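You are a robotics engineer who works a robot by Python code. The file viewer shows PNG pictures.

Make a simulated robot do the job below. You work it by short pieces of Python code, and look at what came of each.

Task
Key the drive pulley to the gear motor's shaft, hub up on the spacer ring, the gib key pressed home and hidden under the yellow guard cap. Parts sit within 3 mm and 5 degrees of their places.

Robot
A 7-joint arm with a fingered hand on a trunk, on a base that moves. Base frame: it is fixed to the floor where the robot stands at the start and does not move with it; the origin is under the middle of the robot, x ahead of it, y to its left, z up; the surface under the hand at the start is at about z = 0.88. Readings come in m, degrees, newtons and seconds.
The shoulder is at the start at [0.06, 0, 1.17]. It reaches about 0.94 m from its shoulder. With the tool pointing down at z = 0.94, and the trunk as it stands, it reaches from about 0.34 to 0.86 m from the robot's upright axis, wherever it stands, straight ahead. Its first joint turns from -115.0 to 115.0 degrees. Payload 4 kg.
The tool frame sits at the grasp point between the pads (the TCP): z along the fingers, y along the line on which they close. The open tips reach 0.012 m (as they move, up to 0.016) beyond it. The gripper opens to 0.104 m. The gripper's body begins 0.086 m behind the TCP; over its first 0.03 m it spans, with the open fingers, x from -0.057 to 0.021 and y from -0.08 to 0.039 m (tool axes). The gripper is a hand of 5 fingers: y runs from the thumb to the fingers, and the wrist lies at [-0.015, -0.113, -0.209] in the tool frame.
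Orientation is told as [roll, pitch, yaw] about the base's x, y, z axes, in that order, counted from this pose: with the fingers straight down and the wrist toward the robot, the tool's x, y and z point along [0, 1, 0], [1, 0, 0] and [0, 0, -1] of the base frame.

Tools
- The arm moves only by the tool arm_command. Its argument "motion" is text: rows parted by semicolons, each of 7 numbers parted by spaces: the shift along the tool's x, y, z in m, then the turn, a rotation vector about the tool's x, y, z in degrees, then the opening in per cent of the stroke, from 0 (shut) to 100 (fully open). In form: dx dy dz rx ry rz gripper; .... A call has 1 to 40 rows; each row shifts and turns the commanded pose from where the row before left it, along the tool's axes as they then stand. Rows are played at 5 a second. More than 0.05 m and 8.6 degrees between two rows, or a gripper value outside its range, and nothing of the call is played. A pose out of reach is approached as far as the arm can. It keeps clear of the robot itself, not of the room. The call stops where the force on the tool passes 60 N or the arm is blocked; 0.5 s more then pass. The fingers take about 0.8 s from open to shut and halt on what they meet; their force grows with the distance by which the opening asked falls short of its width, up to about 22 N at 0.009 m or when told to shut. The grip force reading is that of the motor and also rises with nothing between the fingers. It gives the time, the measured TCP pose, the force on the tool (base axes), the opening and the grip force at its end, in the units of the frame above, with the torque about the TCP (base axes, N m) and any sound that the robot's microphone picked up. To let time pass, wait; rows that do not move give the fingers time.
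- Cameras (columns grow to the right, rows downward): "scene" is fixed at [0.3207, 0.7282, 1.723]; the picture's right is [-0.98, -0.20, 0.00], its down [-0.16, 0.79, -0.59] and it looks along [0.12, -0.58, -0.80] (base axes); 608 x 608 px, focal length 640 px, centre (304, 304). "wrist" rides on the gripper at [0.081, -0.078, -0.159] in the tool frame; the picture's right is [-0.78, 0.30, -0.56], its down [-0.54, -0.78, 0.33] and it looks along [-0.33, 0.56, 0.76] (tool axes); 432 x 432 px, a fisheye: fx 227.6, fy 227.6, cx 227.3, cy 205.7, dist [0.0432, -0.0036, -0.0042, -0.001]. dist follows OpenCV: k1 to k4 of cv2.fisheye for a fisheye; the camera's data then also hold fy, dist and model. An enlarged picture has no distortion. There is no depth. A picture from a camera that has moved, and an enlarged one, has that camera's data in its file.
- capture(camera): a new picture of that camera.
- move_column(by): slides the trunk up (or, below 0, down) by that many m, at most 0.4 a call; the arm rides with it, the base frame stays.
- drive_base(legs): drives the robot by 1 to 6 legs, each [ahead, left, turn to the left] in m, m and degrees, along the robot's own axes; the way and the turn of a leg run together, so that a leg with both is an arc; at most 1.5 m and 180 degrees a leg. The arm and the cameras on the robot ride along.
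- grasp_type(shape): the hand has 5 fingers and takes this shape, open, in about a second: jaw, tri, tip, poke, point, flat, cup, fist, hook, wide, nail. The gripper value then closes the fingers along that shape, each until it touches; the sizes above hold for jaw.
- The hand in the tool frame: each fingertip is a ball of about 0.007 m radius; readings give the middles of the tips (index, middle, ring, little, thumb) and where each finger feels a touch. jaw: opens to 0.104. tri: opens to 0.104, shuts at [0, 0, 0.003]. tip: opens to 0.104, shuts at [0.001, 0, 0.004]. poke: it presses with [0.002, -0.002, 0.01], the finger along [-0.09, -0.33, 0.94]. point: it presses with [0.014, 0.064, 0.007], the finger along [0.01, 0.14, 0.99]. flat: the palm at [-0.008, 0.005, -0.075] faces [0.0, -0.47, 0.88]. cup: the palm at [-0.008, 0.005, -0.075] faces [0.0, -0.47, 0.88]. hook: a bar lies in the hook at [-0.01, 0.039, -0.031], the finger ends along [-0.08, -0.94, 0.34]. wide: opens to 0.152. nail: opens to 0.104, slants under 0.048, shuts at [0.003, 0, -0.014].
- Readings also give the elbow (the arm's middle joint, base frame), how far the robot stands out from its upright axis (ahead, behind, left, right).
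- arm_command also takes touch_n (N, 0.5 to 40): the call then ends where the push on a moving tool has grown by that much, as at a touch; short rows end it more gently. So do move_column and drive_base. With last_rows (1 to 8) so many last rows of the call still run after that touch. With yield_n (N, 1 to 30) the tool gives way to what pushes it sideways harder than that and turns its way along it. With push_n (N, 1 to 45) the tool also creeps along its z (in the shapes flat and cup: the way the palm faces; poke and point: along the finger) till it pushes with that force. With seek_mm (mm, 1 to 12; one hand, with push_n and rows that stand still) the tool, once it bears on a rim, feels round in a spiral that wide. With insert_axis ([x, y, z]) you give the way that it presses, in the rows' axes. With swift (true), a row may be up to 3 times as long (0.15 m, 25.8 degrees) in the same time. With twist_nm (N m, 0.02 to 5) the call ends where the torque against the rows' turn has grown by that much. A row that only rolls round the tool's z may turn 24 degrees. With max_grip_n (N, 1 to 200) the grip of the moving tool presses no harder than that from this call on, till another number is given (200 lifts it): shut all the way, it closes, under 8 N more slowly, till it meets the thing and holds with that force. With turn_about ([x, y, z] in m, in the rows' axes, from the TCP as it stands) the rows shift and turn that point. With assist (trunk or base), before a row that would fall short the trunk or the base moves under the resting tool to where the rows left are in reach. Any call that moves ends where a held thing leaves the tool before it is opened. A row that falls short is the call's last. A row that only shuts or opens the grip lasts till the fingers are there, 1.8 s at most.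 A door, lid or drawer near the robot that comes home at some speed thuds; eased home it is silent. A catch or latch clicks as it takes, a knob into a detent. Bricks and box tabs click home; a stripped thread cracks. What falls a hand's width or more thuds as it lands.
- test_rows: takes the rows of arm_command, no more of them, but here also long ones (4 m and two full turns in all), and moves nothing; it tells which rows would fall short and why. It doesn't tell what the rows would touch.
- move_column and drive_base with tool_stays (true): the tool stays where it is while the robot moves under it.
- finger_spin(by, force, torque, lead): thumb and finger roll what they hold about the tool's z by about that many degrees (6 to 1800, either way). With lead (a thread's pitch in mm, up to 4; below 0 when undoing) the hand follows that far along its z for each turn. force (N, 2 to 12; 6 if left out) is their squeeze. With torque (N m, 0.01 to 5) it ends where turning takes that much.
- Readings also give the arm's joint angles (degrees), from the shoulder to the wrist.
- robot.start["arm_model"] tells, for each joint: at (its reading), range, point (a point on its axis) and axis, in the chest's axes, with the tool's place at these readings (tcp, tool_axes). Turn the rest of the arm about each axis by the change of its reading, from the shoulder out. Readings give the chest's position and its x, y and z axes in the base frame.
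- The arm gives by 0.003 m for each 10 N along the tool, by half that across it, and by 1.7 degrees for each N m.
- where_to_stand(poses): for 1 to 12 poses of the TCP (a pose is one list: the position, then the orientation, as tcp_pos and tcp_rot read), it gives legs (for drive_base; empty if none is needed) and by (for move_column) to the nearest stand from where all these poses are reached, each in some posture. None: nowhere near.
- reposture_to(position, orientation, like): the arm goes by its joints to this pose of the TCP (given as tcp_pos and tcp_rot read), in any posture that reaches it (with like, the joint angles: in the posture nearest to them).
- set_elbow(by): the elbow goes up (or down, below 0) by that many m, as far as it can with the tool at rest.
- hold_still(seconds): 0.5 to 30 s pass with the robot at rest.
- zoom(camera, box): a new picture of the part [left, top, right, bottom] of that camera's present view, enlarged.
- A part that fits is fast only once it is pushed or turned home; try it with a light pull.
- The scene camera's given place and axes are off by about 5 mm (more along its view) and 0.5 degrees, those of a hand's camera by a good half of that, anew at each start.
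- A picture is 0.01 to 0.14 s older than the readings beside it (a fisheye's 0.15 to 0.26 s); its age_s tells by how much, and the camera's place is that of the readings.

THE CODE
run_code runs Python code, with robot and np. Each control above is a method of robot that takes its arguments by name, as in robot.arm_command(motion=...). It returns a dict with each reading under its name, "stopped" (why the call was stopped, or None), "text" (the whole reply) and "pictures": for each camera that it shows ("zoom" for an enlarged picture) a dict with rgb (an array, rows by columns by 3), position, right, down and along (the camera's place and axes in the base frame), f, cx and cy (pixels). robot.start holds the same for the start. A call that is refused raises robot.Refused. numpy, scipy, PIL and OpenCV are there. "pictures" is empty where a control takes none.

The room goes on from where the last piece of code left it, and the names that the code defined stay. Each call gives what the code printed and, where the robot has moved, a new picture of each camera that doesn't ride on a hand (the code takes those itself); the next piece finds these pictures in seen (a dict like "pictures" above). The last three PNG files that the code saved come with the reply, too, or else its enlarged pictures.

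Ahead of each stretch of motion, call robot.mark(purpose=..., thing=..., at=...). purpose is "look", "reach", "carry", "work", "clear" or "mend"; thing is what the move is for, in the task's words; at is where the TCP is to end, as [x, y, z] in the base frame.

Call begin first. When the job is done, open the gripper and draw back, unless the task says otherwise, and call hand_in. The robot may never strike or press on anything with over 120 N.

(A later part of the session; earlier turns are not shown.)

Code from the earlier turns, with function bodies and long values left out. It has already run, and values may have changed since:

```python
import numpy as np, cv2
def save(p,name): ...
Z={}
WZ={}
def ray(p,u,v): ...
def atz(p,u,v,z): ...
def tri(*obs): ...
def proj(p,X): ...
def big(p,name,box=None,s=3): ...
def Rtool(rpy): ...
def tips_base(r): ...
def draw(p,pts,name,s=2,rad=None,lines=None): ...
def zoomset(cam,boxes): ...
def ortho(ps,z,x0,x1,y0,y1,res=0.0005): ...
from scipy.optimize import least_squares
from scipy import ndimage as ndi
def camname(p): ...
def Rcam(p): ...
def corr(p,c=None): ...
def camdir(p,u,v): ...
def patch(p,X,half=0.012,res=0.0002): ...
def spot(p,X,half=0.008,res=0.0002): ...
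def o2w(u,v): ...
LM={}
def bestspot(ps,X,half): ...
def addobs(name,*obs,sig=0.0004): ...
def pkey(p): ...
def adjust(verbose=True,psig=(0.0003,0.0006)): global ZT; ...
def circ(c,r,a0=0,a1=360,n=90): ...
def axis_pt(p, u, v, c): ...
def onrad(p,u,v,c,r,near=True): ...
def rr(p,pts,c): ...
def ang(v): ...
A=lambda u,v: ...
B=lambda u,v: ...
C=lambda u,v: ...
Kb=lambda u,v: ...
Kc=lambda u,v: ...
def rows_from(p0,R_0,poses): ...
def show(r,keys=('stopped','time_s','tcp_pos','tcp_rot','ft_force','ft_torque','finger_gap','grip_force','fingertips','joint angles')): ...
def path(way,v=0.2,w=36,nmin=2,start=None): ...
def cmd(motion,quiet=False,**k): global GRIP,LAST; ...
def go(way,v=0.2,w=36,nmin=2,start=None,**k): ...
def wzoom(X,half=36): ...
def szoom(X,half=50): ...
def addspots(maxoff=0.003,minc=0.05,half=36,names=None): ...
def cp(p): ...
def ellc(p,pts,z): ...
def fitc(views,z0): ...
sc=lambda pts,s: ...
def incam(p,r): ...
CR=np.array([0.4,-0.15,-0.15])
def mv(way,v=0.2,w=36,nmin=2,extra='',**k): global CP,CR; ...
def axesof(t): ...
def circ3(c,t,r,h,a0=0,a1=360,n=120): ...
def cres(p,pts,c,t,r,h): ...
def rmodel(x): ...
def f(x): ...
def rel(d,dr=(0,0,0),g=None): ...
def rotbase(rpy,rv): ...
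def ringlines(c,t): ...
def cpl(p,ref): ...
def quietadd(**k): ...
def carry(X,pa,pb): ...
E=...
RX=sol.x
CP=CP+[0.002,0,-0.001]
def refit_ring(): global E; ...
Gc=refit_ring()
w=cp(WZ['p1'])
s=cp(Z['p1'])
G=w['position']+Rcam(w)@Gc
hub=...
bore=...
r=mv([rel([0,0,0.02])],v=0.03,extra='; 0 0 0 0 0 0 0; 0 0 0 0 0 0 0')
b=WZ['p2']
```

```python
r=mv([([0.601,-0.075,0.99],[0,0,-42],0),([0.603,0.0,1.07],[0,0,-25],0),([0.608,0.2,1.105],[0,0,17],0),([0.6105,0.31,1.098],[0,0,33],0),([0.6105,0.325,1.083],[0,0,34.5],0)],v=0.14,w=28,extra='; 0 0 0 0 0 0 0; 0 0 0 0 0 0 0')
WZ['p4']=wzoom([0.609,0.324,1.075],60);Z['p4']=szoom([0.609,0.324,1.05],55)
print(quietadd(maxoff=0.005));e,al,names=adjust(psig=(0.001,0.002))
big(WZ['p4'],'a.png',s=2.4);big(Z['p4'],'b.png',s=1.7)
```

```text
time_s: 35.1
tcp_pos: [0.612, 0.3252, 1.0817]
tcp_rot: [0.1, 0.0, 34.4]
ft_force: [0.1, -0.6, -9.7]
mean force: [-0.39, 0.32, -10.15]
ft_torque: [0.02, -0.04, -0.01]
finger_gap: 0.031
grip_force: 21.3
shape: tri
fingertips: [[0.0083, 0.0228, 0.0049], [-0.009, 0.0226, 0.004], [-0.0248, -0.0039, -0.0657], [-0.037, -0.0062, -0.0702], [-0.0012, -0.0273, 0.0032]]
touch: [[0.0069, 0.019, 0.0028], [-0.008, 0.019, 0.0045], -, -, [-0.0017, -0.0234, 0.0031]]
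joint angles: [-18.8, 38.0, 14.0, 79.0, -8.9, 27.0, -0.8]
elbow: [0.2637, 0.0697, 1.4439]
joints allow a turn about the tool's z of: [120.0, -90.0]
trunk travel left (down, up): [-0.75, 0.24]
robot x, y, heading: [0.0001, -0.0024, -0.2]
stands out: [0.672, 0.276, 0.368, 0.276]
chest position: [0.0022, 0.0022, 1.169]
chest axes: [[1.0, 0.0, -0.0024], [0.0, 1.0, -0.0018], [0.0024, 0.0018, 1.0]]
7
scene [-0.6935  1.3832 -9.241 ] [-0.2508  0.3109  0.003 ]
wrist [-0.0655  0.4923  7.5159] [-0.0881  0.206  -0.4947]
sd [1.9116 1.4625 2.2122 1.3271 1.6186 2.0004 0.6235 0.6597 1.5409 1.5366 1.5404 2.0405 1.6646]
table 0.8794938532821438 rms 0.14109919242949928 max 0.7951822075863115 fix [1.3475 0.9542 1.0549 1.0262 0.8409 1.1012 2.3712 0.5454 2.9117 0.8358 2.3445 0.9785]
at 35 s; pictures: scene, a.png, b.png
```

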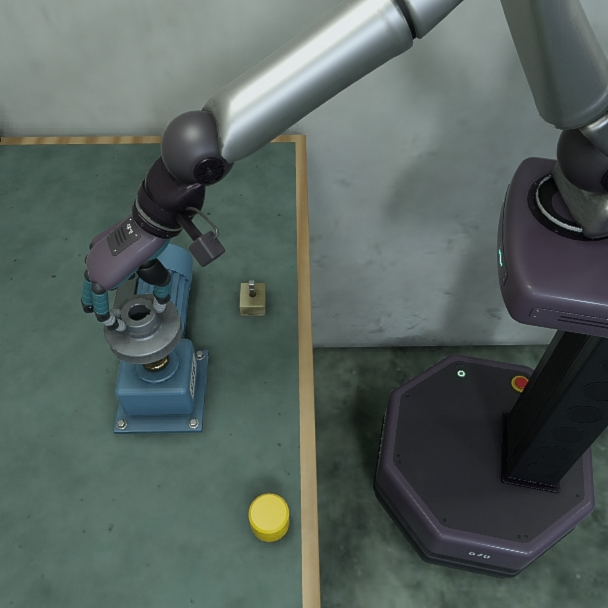

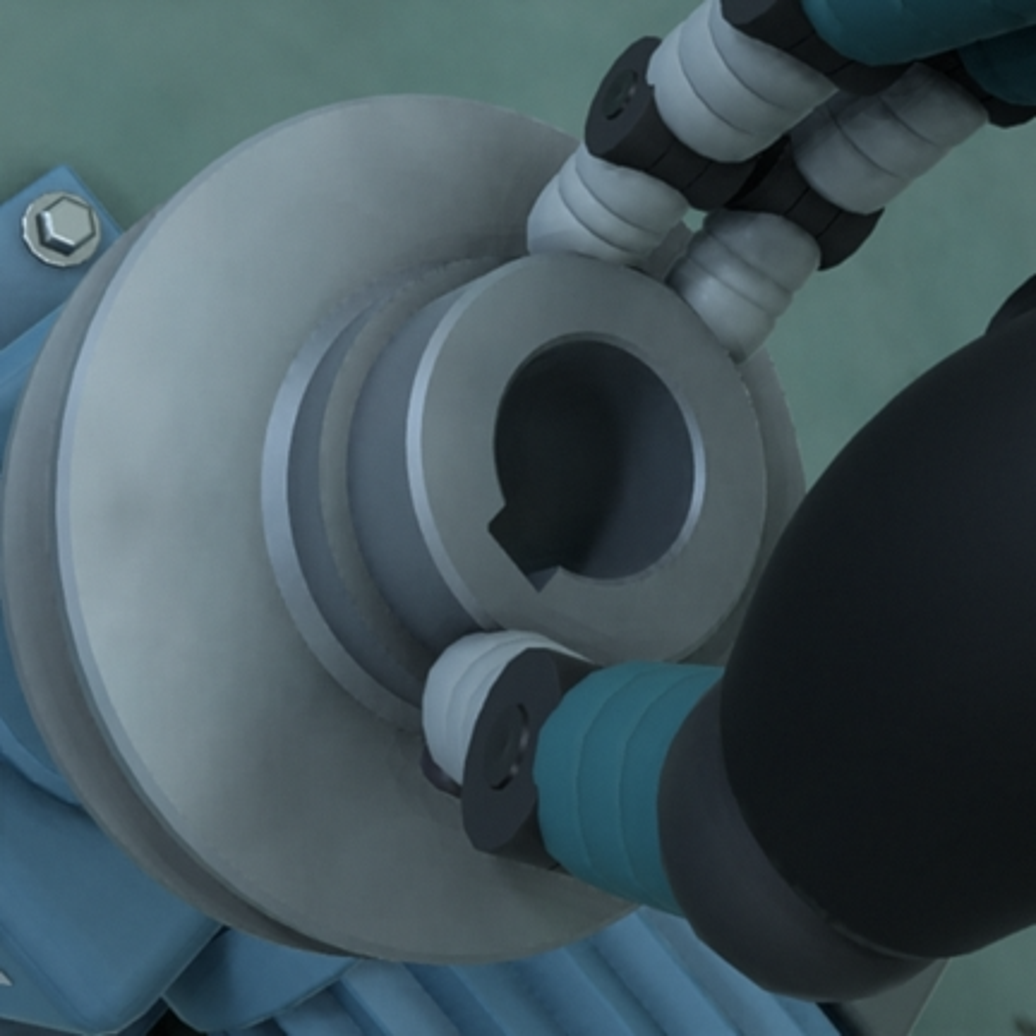

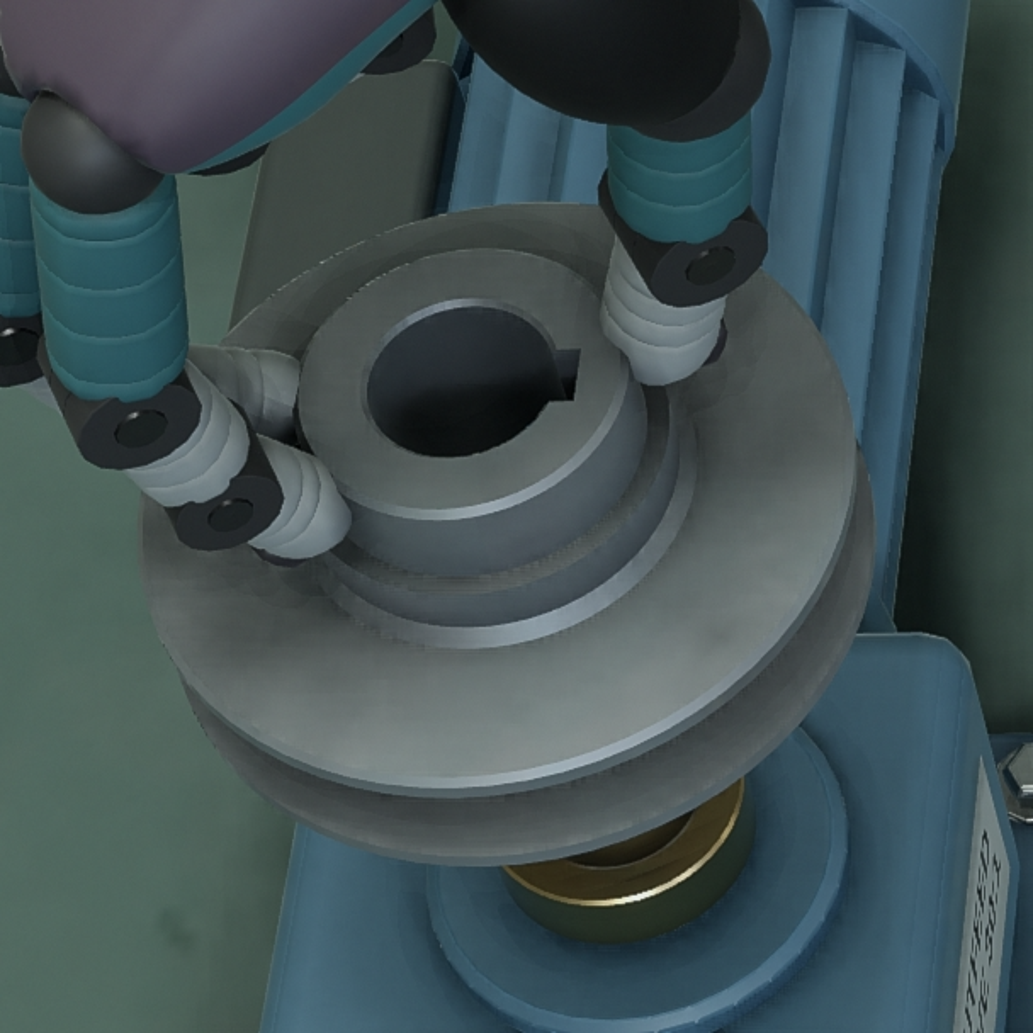

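```python
def snap(p,pts,c,t,r,h,win=1.8):
    g=ndi.gaussian_filter(np.asarray(p['rgb']).astype(float),(0.7,0.7,0));out=[]
    U=proj(p,circ3(c,t,r,h,n=721))
    for u,v in pts:
        i=np.argmin(np.hypot(U[:-1,0]-u,U[:-1,1]-v));tn=U[i+1]-U[i];tn/=np.linalg.norm(tn);nn=np.array([tn[1],-tn[0]])
        ss=np.arange(-win-0.5,win+0.51,0.1);tt=np.arange(-4,4.1,1)
        P=np.array([u,v])+ss[:,None,None]*nn+tt[None,:,None]*tn-0.5
        prof=np.stack([ndi.map_coordinates(g[...,k],[P[...,1],P[...,0]],order=1,mode='nearest').mean(1) for k in range(3)],1)
        d=np.linalg.norm(prof[10:]-prof[:-10],axis=1);k=np.argmax(d);o=ss[5:-5][k]
        out.append(tuple(np.array([u,v])+(o*nn if 0<k<len(d)-1 else 0)))
    return out
PM=dict(top=(.0208,0),hubfar=(.0212,-.0003),bore=(.0122,-.0008),borefar=(.0122,-.0008),fil=(.025,-.021),filb=(.027,-.023),fl=(.0465,-.026),flfar=(.0473,-.0265),bot=(.0473,-.045))
V={'w4':(WZ['p4'],2.4,1,dict(top=[(421,440),(440,540),(480,610),(445,335)],hubfar=[(560,252),(765,490),(740,600),(700,315)],bore=[(495,440),(520,365)],borefar=[(692,470),(660,372),(580,339),(670,545)],fil=[(288,480),(310,600),(370,680),(310,385)],filb=[(262,490),(290,610),(350,690)],fl=[(70,520),(110,700),(180,825),(95,340)],flfar=[(410,94),(540,125),(800,460),(450,965),(600,925)],bot=[(3,560),(40,740),(130,860),(250,935),(30,370)])),
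's4':(Z['p4'],1.7,1,dict(top=[(440,507),(540,483),(605,415),(360,492)],hubfar=[(490,248),(390,270),(580,280),(300,400)],bore=[(440,457),(510,437),(385,432)],borefar=[(470,306),(400,333),(535,328)],fil=[(470,627),(570,603),(650,535),(380,612)],filb=[(475,648),(580,622),(665,550)],fl=[(450,779),(620,742),(770,645),(850,490),(280,745)],flfar=[(530,203),(400,222),(280,290),(810,320),(850,410)],bot=[(490,866),(650,835),(800,730),(872,570),(330,835),(220,745)])),
'w1':(WZ['p1'],2.4,0,dict(top=[(304,470),(340,610),(350,330)],hubfar=[(470,267),(676,510),(620,350)],bore=[(383,470),(410,395)],borefar=[(597,490),(560,395),(480,359)],fil=[(165,520),(200,650),(290,745)],filb=[(137,530),(180,665),(280,765)],fl=[(60,865),(170,965)],flfar=[(300,95),(560,200),(727,560)],bot=[(50,955),(180,1008)])),
's1':(Z['p1'],1.7,0,dict(top=[(510,610),(420,585)],hubfar=[(510,425),(410,463)],fil=[(520,730),(430,710),(600,715)],filb=[(520,749),(420,725)],fl=[(530,842),(350,800),(720,780)],flfar=[(300,500),(760,495)],bot=[(530,940),(350,893),(720,885)]))}
KS=list(PM)
def unpack(x): return [(x[:3],np.zeros(2)),(x[3:6],x[6:8])],{k:x[8+2*i:10+2*i] for i,k in enumerate(KS)}
EV=[(cp(p),j,k,sc(pts,s)) for p,s,j,d in V.values() for k,pts in d.items()]
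pm0=np.concatenate([PM[k] for k in KS])
def fp(x):
    po,m=unpack(x);return np.r_[np.concatenate([cres(p,pts,*po[j],*m[k]) for p,j,k,pts in EV])*1000,(x[8:]-pm0)*1000*0.05,x[9]*1e4]
x=np.r_[hub[0],.61,.324,1.083,0,0,pm0]
for it in range(2):
    sol=least_squares(fp,x,x_scale=1e-3,loss='soft_l1',f_scale=0.15);x=sol.x;po,m=unpack(x)
    print(po[0][0],po[1][0],np.degrees(po[1][1]),np.median(np.abs(sol.fun)),np.abs(sol.fun).max())
    if it==0: EV=[(p,j,k,snap(p,pts,*po[j],*m[k],win=2.0)) for p,j,k,pts in EV]
PM2=m;print({k:(v*1000).round(1) for k,v in m.items()})
pc,pt=po[1];n=axesof(pt)[:,2];sh=LM['shaft']
print('bottom',pc-0.046*n,'shaft',sh)
w=cp(WZ['p4']);s=cp(Z['p4'])
n1=tri((w,488/2.4,527/2.4),(s,574/1.7,401/1.7));n2=tri((w,539/2.4,591/2.4),(s,581/1.7,350/1.7));print(n1,n2,ang(n1[0]-n2[0])+90,ang((n1[0]+n2[0])/2-pc))
Ls=[circ3(pc,pt,*v) for v in m.values()]
rl=[circ(np.r_[sh[:2],sh[2]-0.0455],0.0186),circ(np.r_[sh[:2],sh[2]-0.0565],0.0189)]
draw(w,None,'a.png',s=2.4,lines=Ls);draw(s,None,'b.png',s=1.7,lines=Ls+rl)
```

```text
[ 0.6009 -0.0801  0.9266] [0.6109 0.324  1.0835] [-0.3675  0.1514] 0.0889038267055316 1.0794081956028398
[ 0.6009 -0.0804  0.9258] [0.6111 0.3239 1.0829] [-0.2978  0.2242] 0.07162770802074134 1.311975611741194
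{'top': array([20.9, -0. ]), 'hubfar': array([21.1,  0.3]), 'bore': array([12.3, -0.6]), 'borefar': array([12.3, -0.8]), 'fil': array([ 24.7, -22.1]), 'filb': array([ 26.6, -24.4]), 'fl': array([ 46.9, -24. ]), 'flfar': array([ 47.8, -24.7]), 'bot': array([ 47.4, -45.7])}
bottom [0.611  0.3236 1.0369] shaft [0.6097 0.3239 1.0247]
(array([0.5952, 0.3243, 1.0832]), [0.2, 0.2]) (array([0.597 , 0.3164, 1.0834]), [0.12, 0.12]) 192.3 -166.8
at 35 s; pictures: a.png, b.png
```

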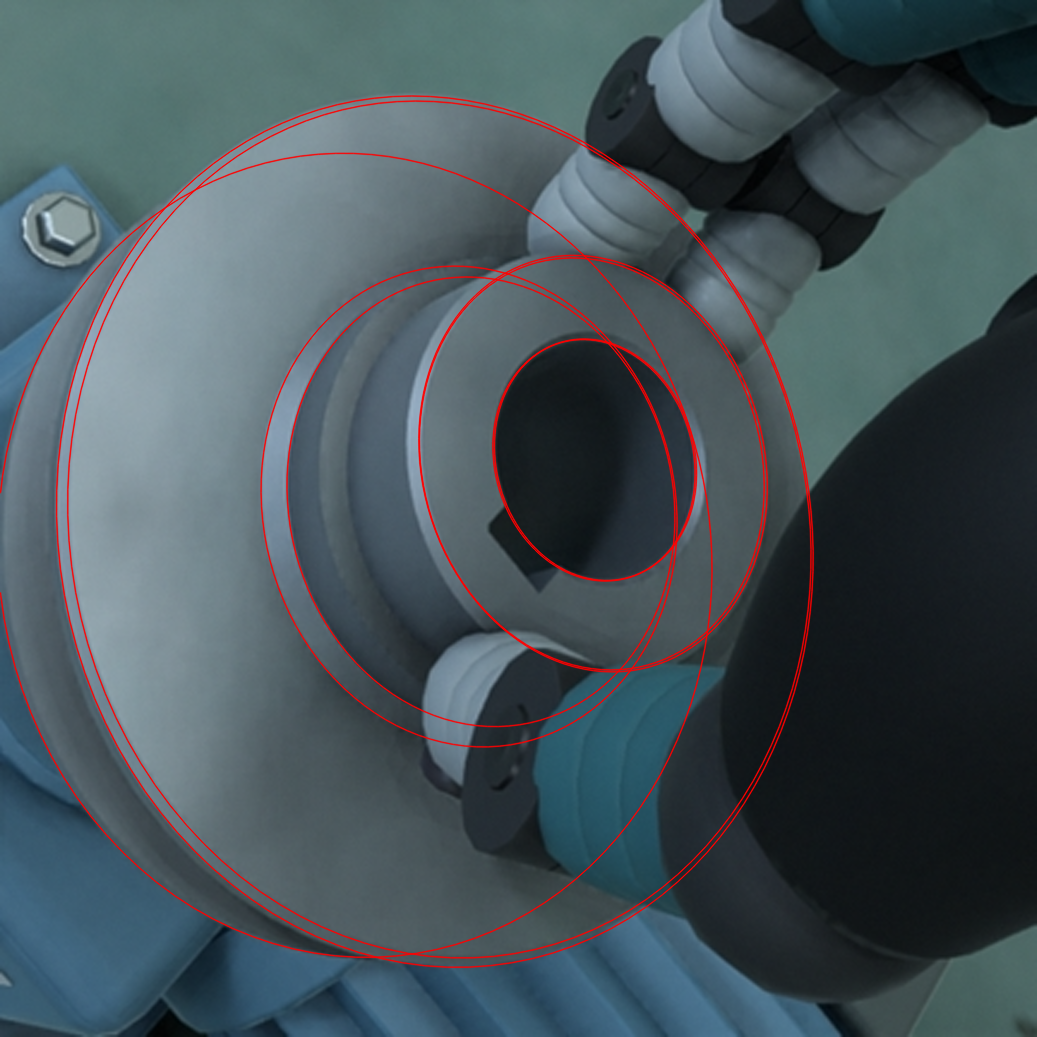

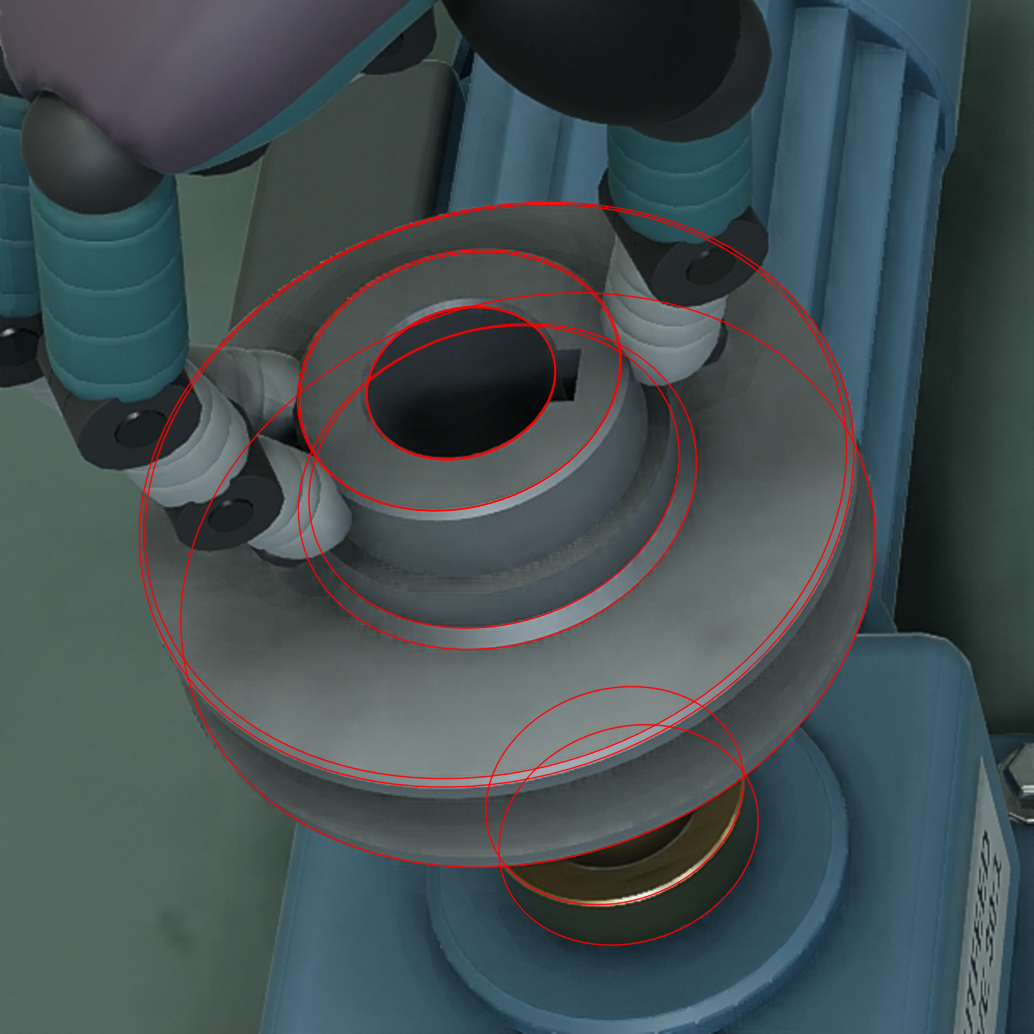

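```python
r=mv([(CP+[-0.0014,0.0001,-0.009],rotbase(CR,[0.25,-0.2,0.7]),0)],v=0.02,quiet=True);print(r['tcp_pos'],r['tcp_rot'],r['ft_force'])
def autofit(views,c,t,model,its=(5,3,2,2),arcs=None):
    """views: [(pic,{circle:pts})] reference points are given as angles on the circles"""
    x=np.r_[c,t]
    for win in its:
        EE=[]
        for p,d in views:
            for k,angs in d.items():
                P=[circ3(x[:3],x[3:5],*model[k],a,a,1)[0] for a in angs];U=proj(p,np.array(P));h=p['rgb'].shape[0]
                U=[u for u in U if 8<u[0]<h-8 and 8<u[1]<h-8]
                if U: EE.append((p,k,snap(p,U,x[:3],x[3:5],*model[k],win=win)))
        so=least_squares(lambda y:np.concatenate([cres(p,pts,y[:3],y[3:5],*model[k]) for p,k,pts in EE])*1000,x,x_scale=1e-3,loss='cauchy',f_scale=0.15);x=so.x
    return x,np.median(np.abs(so.fun))
def angles(p,pts,c,t,r,h):
    U=proj(p,circ3(c,t,r,h,n=361));return [int(np.argmin(np.hypot(U[:,0]-u,U[:,1]-v))) for u,v in pts]
AW={k:angles(w,sc(pts,2.4),pc,pt,*PM2[k]) for k,pts in V['w4'][3].items()};AS={k:angles(s,sc(pts,1.7),pc,pt,*PM2[k]) for k,pts in V['s4'][3].items()}
WZ['p5']=wzoom([0.609,0.324,1.066],60);Z['p5']=szoom([0.609,0.324,1.05],55)
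print(quietadd(maxoff=0.005));e,al,names=adjust(psig=(0.001,0.002),verbose=False);sh=LM['shaft']
w4=cp(WZ['p4']);x4,_=autofit([(w4,AW),(cp(Z['p4']),AS)],pc,pt,PM2,its=(3,2));w5=cp(WZ['p5']);s5=cp(Z['p5'])
c5=carry(x4[:3],w4,w5);print('carried',c5)
x5,m5=autofit([(w5,AW),(s5,AS)],c5,[0,0],PM2,its=(3,2,2));print(x5[:3],np.degrees(x5[3:]),m5,'bottom',x5[:3]-0.046*axesof(x5[3:])[:,2],'shaft',sh)
Ls=[circ3(x5[:3],x5[3:],*v) for v in PM2.values()]
draw(w5,None,'a.png',s=2,lines=Ls);draw(s5,None,'b.png',s=1.5,lines=Ls)
```

```text
[0.6109, 0.3243, 1.0716] [-0.2, -0.3, 34.9] [-0.3, 0.5, -10.3]
7
carried [0.6093 0.3231 1.0729]
[0.6095 0.3233 1.0726] [-0.2537  0.2214] 0.05220523695727014 bottom [0.6094 0.3231 1.0266] shaft [0.6096 0.3239 1.0247]
at 37 s; pictures: scene, a.png, b.png
```

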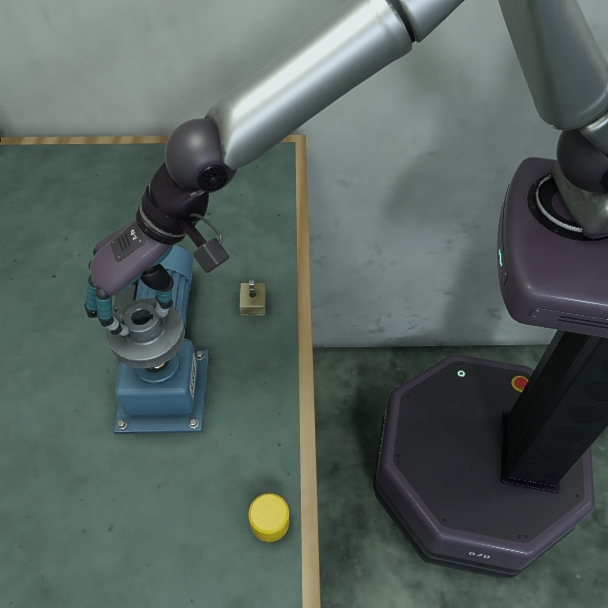

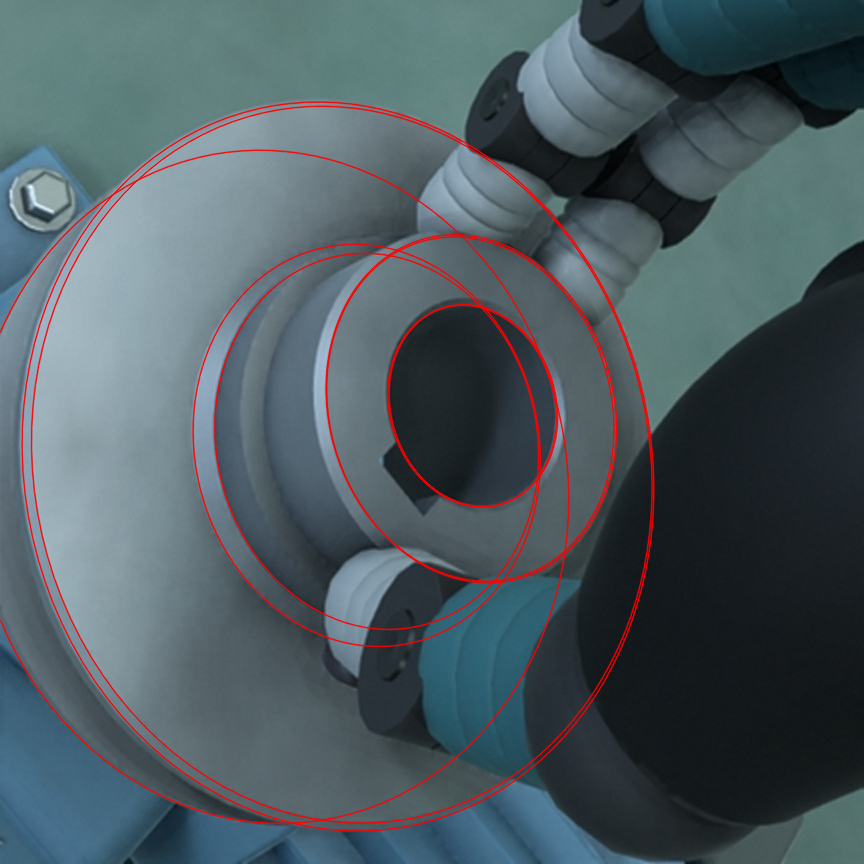

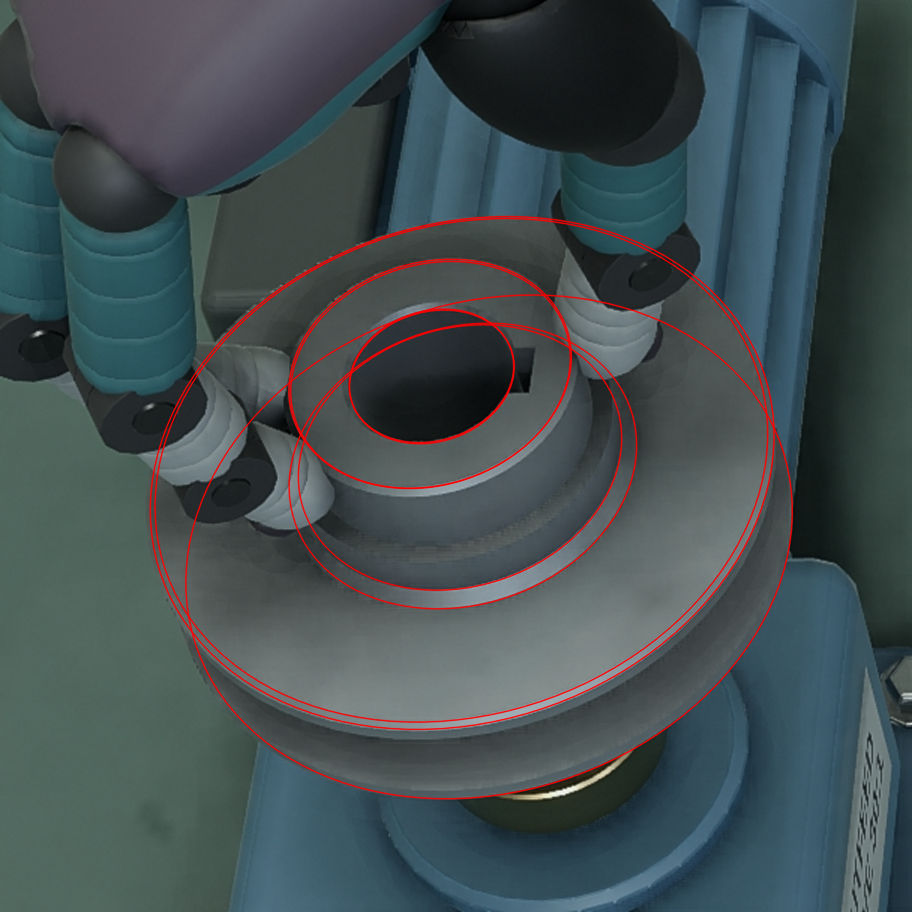

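```python
r=mv([rel([0.0002,0.0006,-0.002]),rel([0.0002,0.0006,-0.0445])],v=0.018,touch_n=7)
WZ['p6']=wzoom([0.605,0.324,1.027],25);Z['p6']=szoom([0.607,0.324,1.02],30)
big(WZ['p6'],'a.png',s=2.4);big(Z['p6'],'b.png',s=1.7)
```

```text
time_s: 40.4
tcp_pos: [0.61, 0.3252, 1.0285]
tcp_rot: [-0.2, -0.3, 34.9]
ft_force: [0.8, -0.2, -9.7]
ft_torque: [0.02, -0.02, 0.0]
finger_gap: 0.031
grip_force: 22.5
shape: tri
fingertips: [[0.0083, 0.0228, 0.0049], [-0.009, 0.0226, 0.004], [-0.0248, -0.0039, -0.0657], [-0.037, -0.0062, -0.0702], [-0.0011, -0.0283, 0.0027]]
touch: [[0.0067, 0.0189, 0.0039], [-0.0074, 0.0191, 0.0037], -, -, [-0.0008, -0.023, 0.0029]]
joint angles: [-19.7, 42.1, 12.6, 82.1, -9.8, 19.5, -0.5]
elbow: [0.2825, 0.0786, 1.4287]
joints allow a turn about the tool's z of: [120.0, -100.0]
trunk travel left (down, up): [-0.75, 0.24]
robot x, y, heading: [0.0001, -0.0024, -0.2]
stands out: [0.67, 0.276, 0.369, 0.276]
chest position: [0.0024, 0.0022, 1.169]
chest axes: [[1.0, -0.0001, -0.0026], [0.0001, 1.0, -0.0018], [0.0026, 0.0018, 1.0]]
at 40 s; pictures: scene, a.png, b.png
```

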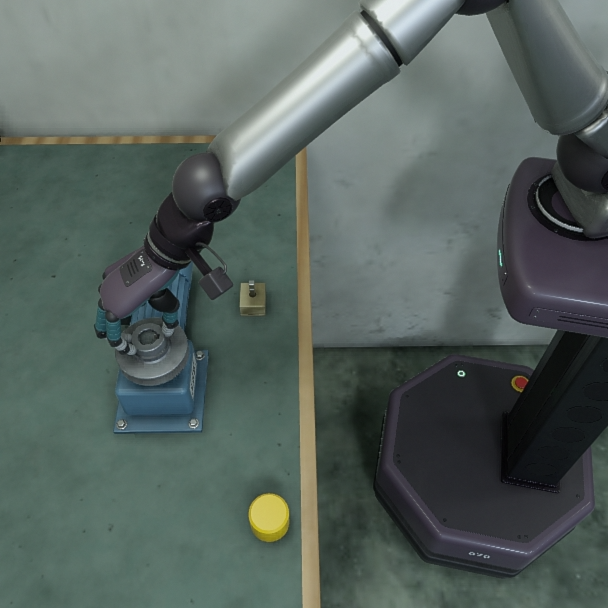

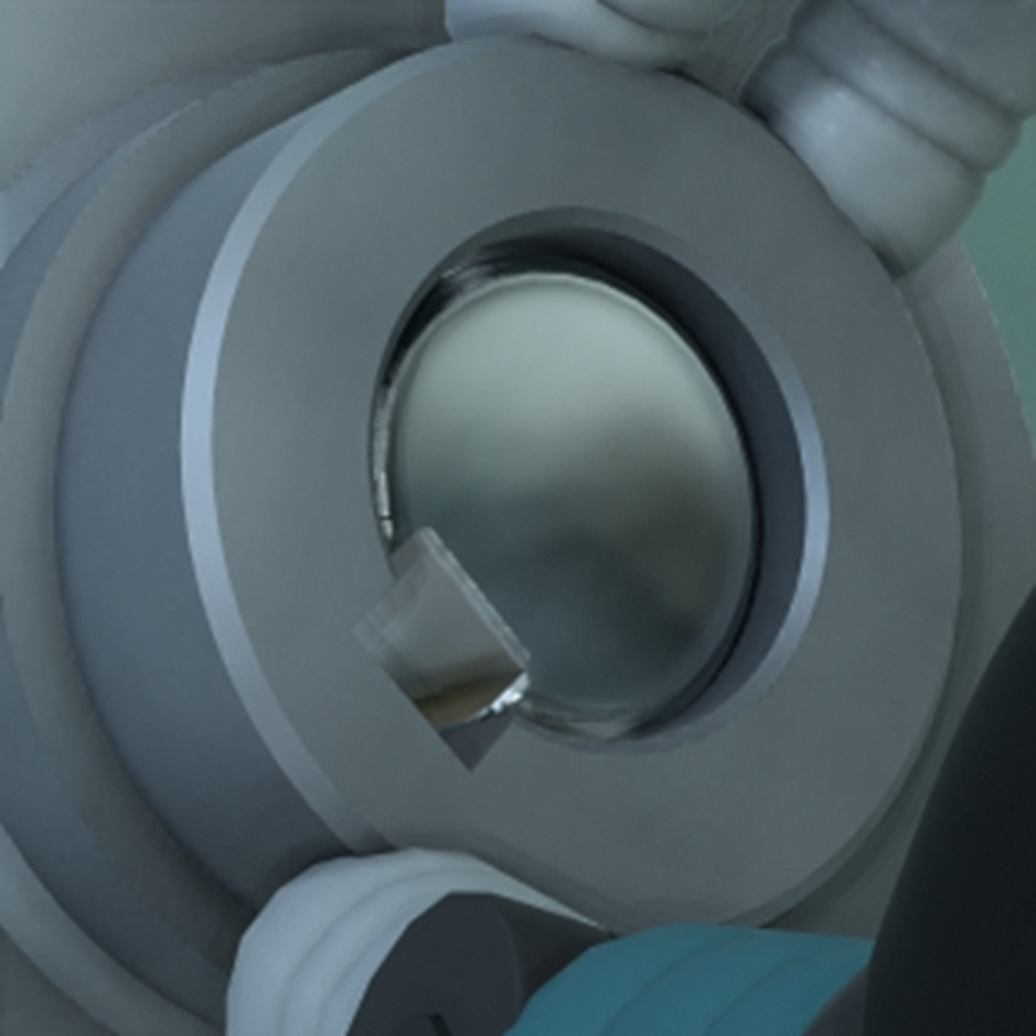

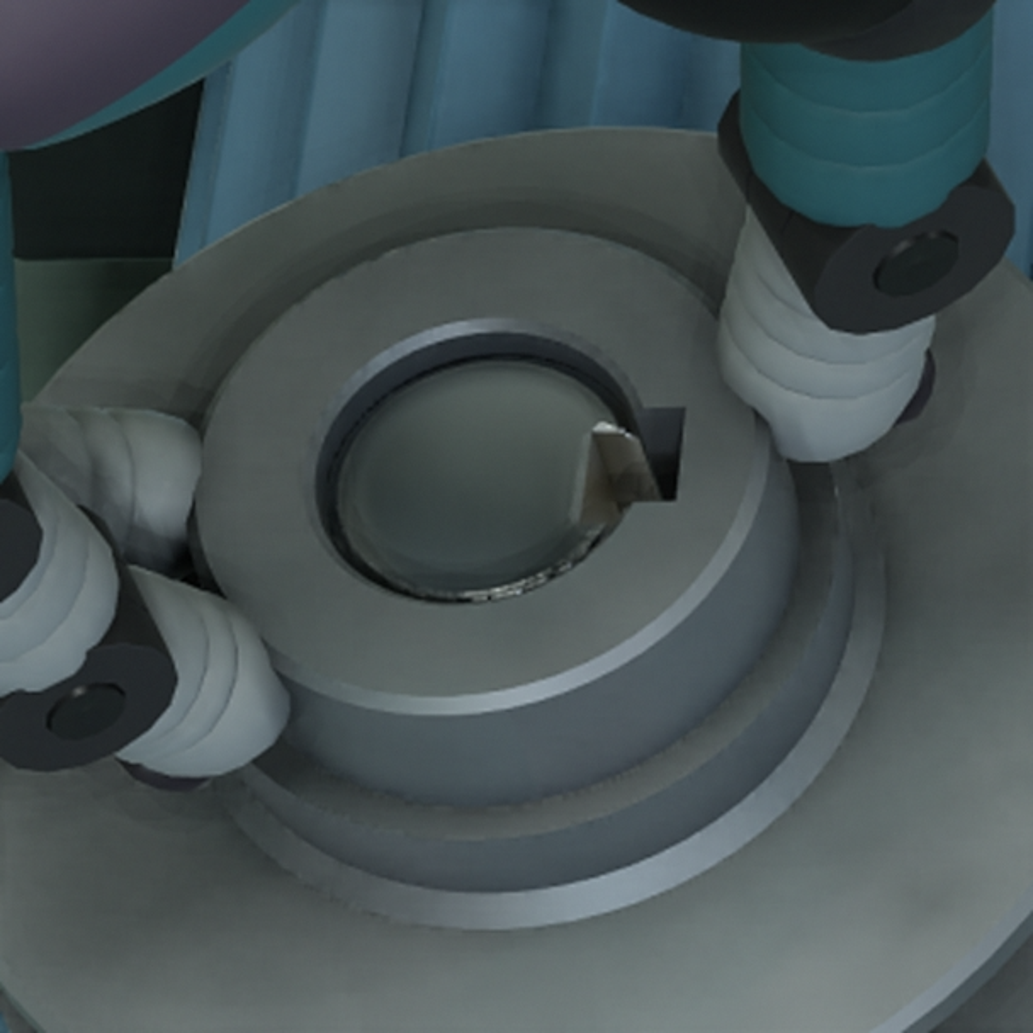

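```python
print(quietadd(maxoff=0.005))
addobs('kw1',(WZ['p6'],424/2.4,532/2.4),(Z['p6'],582/1.7,524/1.7));addobs('kw2',(WZ['p6'],525/2.4,670/2.4),(Z['p6'],592/1.7,433/1.7))
e,al,names=adjust(psig=(0.001,0.002),verbose=False);sh=LM['shaft'];w=cp(WZ['p6']);s=cp(Z['p6'])
x6,m6=autofit([(w,AW),(s,AS)],carry(x5[:3],cp(WZ['p5']),w),[0,0],PM2,its=(6,4,3));print(x6[:3],np.degrees(x6[3:]),m6,sh)
n1=tri((w,351/2.4,630/2.4),(s,677/1.7,501/1.7));n2=tri((w,471/2.4,771/2.4),(s,687/1.7,408/1.7));print(n1,n2,ang(n1[0]-n2[0])+90,ang((n1[0]+n2[0])/2-x6[:3]))
k1=tri((w,424/2.4,532/2.4),(s,582/1.7,524/1.7));k2=tri((w,525/2.4,670/2.4),(s,592/1.7,433/1.7));print(k1,k2,ang(k1[0]-k2[0])+90,ang((k1[0]+k2[0])/2-sh))
d=np.array([np.cos(np.radians(193.5)),np.sin(np.radians(193.5)),0]);tq=np.array([-d[1],d[0],0])
for nm,P in dict(n1=n1,n2=n2,k1=k1,k2=k2).items(): print(nm,round((P[0]-sh)@d*1000,2),round((P[0]-sh)@tq*1000,2))
```

```text
6
[0.6089 0.3244 1.0292] [-0.724   0.1749] 0.06604690063284678 [0.6096 0.3238 1.0246]
(array([0.5931, 0.3244, 1.0289]), [0.1, 0.1]) (array([0.5951, 0.3162, 1.029 ]), [0.17, 0.17]) 194.2 -164.6
(array([0.6007, 0.326 , 1.0257]), [0.14, 0.14]) (array([0.6028, 0.3178, 1.0252]), [0.07, 0.07]) 194.0 -166.4
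n1 15.9 -4.49
n2 15.79 3.97
k1 8.1 -4.2
k2 8.03 4.23
at 40 s; pictures: 187_zoom.png, 188_zoom.png, 189_zoom.png
```

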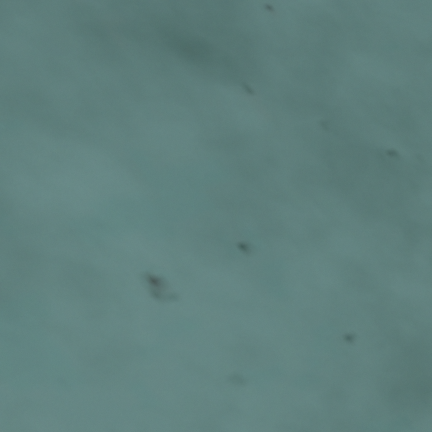

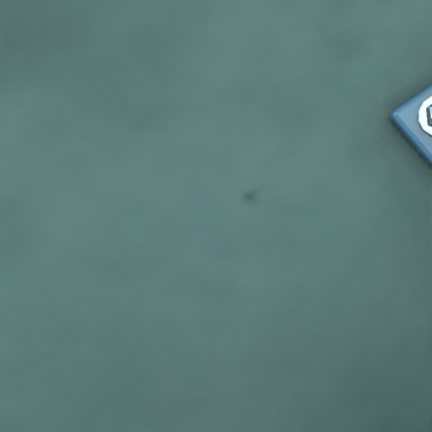

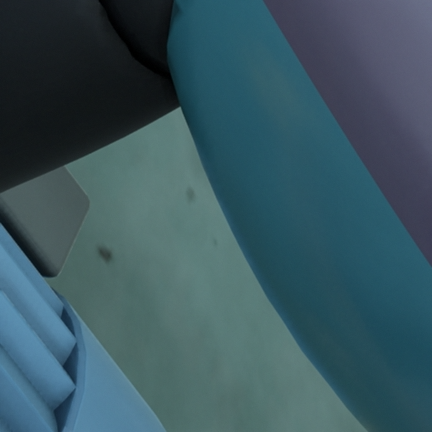

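```python
r=mv([rel([0.0003,0,-0.0075])],v=0.006,touch_n=9,extra='; 0 0 0 0 0 0 0; 0 0 0 0 0 0 0')
WZ['p7']=wzoom([0.605,0.324,1.025],25);Z['p7']=szoom([0.607,0.324,1.02],30)
big(WZ['p7'],'a.png',s=2.4);big(Z['p7'],'b.png',s=1.7);print(CP,CR)
```

```text
time_s: 42.9
tcp_pos: [0.6114, 0.3264, 1.0266]
tcp_rot: [-0.2, -0.2, 34.9]
ft_force: [-0.9, -0.2, -6.7]
ft_torque: [0.01, 0.02, 0.02]
finger_gap: 0.0315
grip_force: 22.3
shape: tri
fingertips: [[0.0083, 0.0228, 0.0049], [-0.009, 0.0226, 0.004], [-0.0248, -0.0039, -0.0657], [-0.037, -0.0062, -0.0702], [-0.0011, -0.0294, 0.0022]]
touch: [[0.0069, 0.0189, 0.0037], [-0.008, 0.0185, 0.0043], -, -, [-0.0011, -0.0241, 0.0034]]
joint angles: [-19.6, 42.5, 12.7, 81.8, -9.8, 19.5, -0.6]
elbow: [0.2827, 0.077, 1.4288]
joints allow a turn about the tool's z of: [120.0, -100.0]
trunk travel left (down, up): [-0.75, 0.24]
robot x, y, heading: [0.0001, -0.0024, -0.2]
stands out: [0.671, 0.276, 0.369, 0.276]
chest position: [0.0018, 0.0021, 1.169]
chest axes: [[1.0, 0.0, -0.0021], [0.0, 1.0, -0.0017], [0.0021, 0.0017, 1.0]]
stopped in row 10: the force on the tool changed by as much as was asked; the commanded pose now lies on the row's line, as far along as the tool got
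STOPPED stopped in row 10: the force on the tool changed by as much as was asked; the commanded pose now lies on the row's line, as far along as the tool got
[0.6093 0.3257 1.0295] [ 0.0909 -0.307  35.1998]
at 43 s; pictures: scene, a.png, b.png
```

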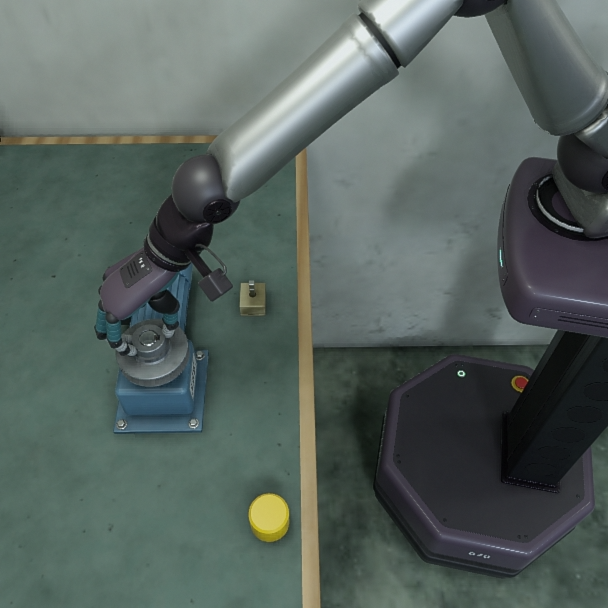

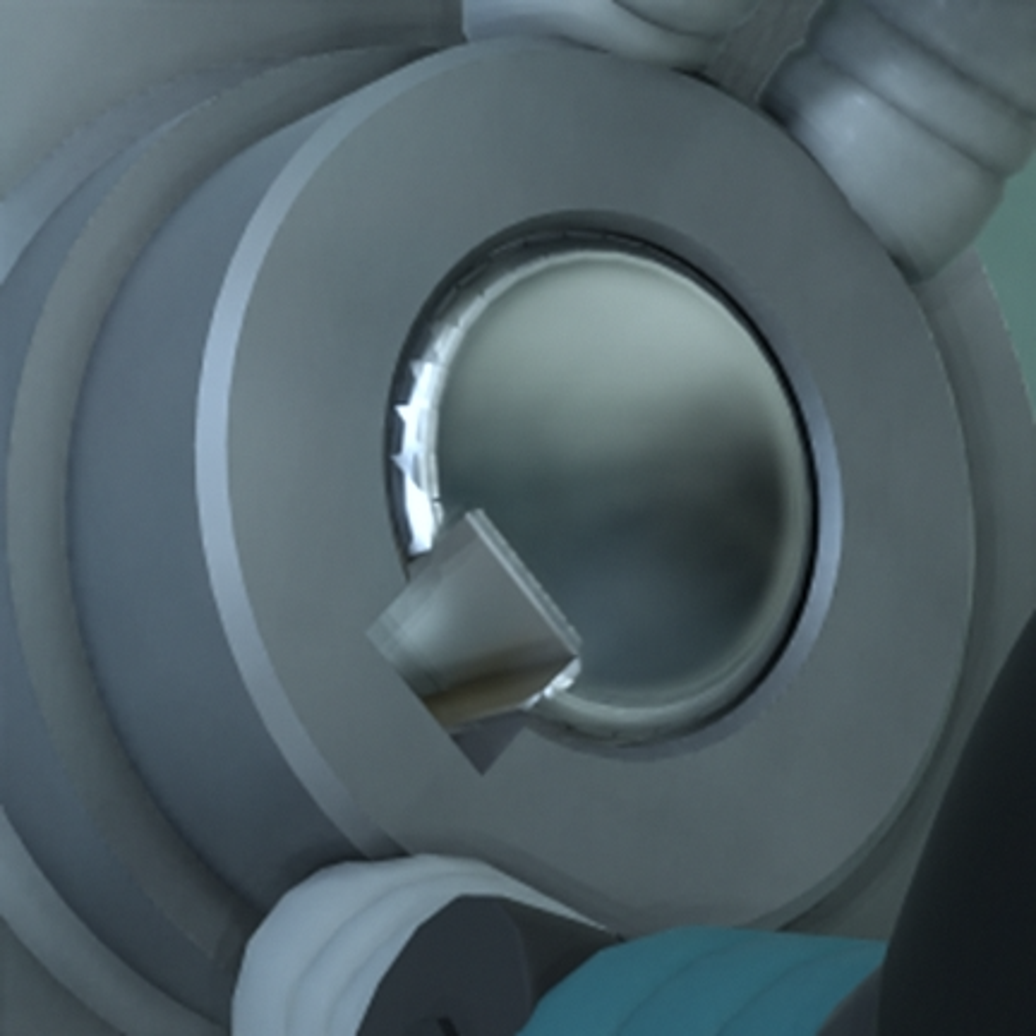

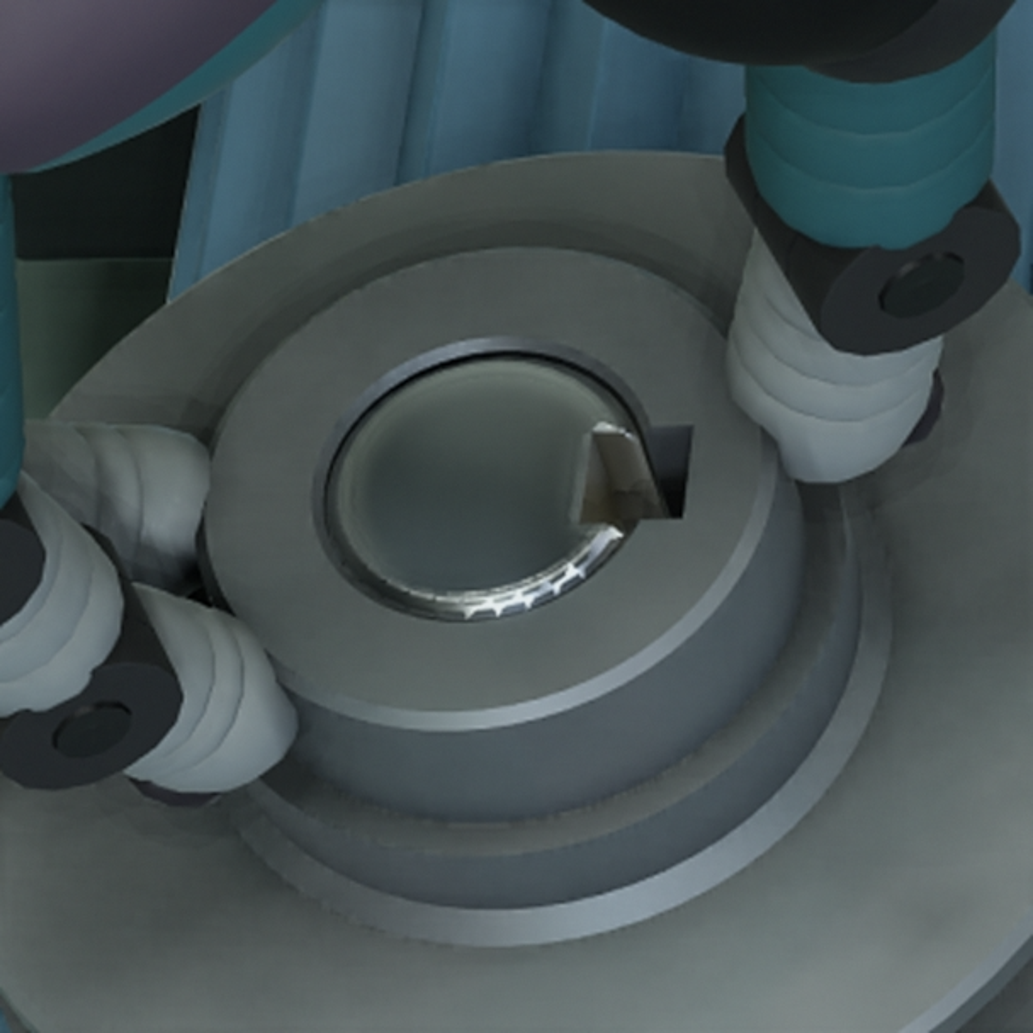

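```python
print(quietadd(maxoff=0.005))
for nm,a,b in [('kt1',(330,265),(445,252)),('kt2',(575,262),(380,412)),('kt3',(582,85),(530,448)),('kt4',(335,90),(600,298)),('kl',(603,508),(360,478))]:
    addobs(nm,(Z['key'],*Kc(*a)),(WZ['key'],*Kb(*b)))
e,al,names=adjust(psig=(0.001,0.002),verbose=False);sh=LM['shaft']
for n in ['kt1','kt2','kt3','kt4','kl','kh0','kh1','kh2','kh3']: print(n,LM[n])
kc=np.mean([LM['kt%d'%i] for i in (1,2,3,4)],0)
WZ['k1']=wzoom(kc-[0,0,0.015],20);big(WZ['k1'],'a.png',s=2)
Z['k1']=szoom(kc-[0,0,0.015],25);big(Z['k1'],'b.png',s=1.5)
```

```text
5
kt1 [0.5253 0.1444 0.9364]
kt2 [0.5175 0.1424 0.936 ]
kt3 [0.5189 0.1362 0.9372]
kt4 [0.5267 0.1378 0.9369]
kl [0.5177 0.1423 0.9229]
kh0 [0.5361 0.1677 0.9054]
kh1 [0.4976 0.1592 0.9052]
kh2 [0.5082 0.1129 0.9058]
kh3 [0.5468 0.1214 0.9054]
at 43 s; pictures: a.png, b.png
```

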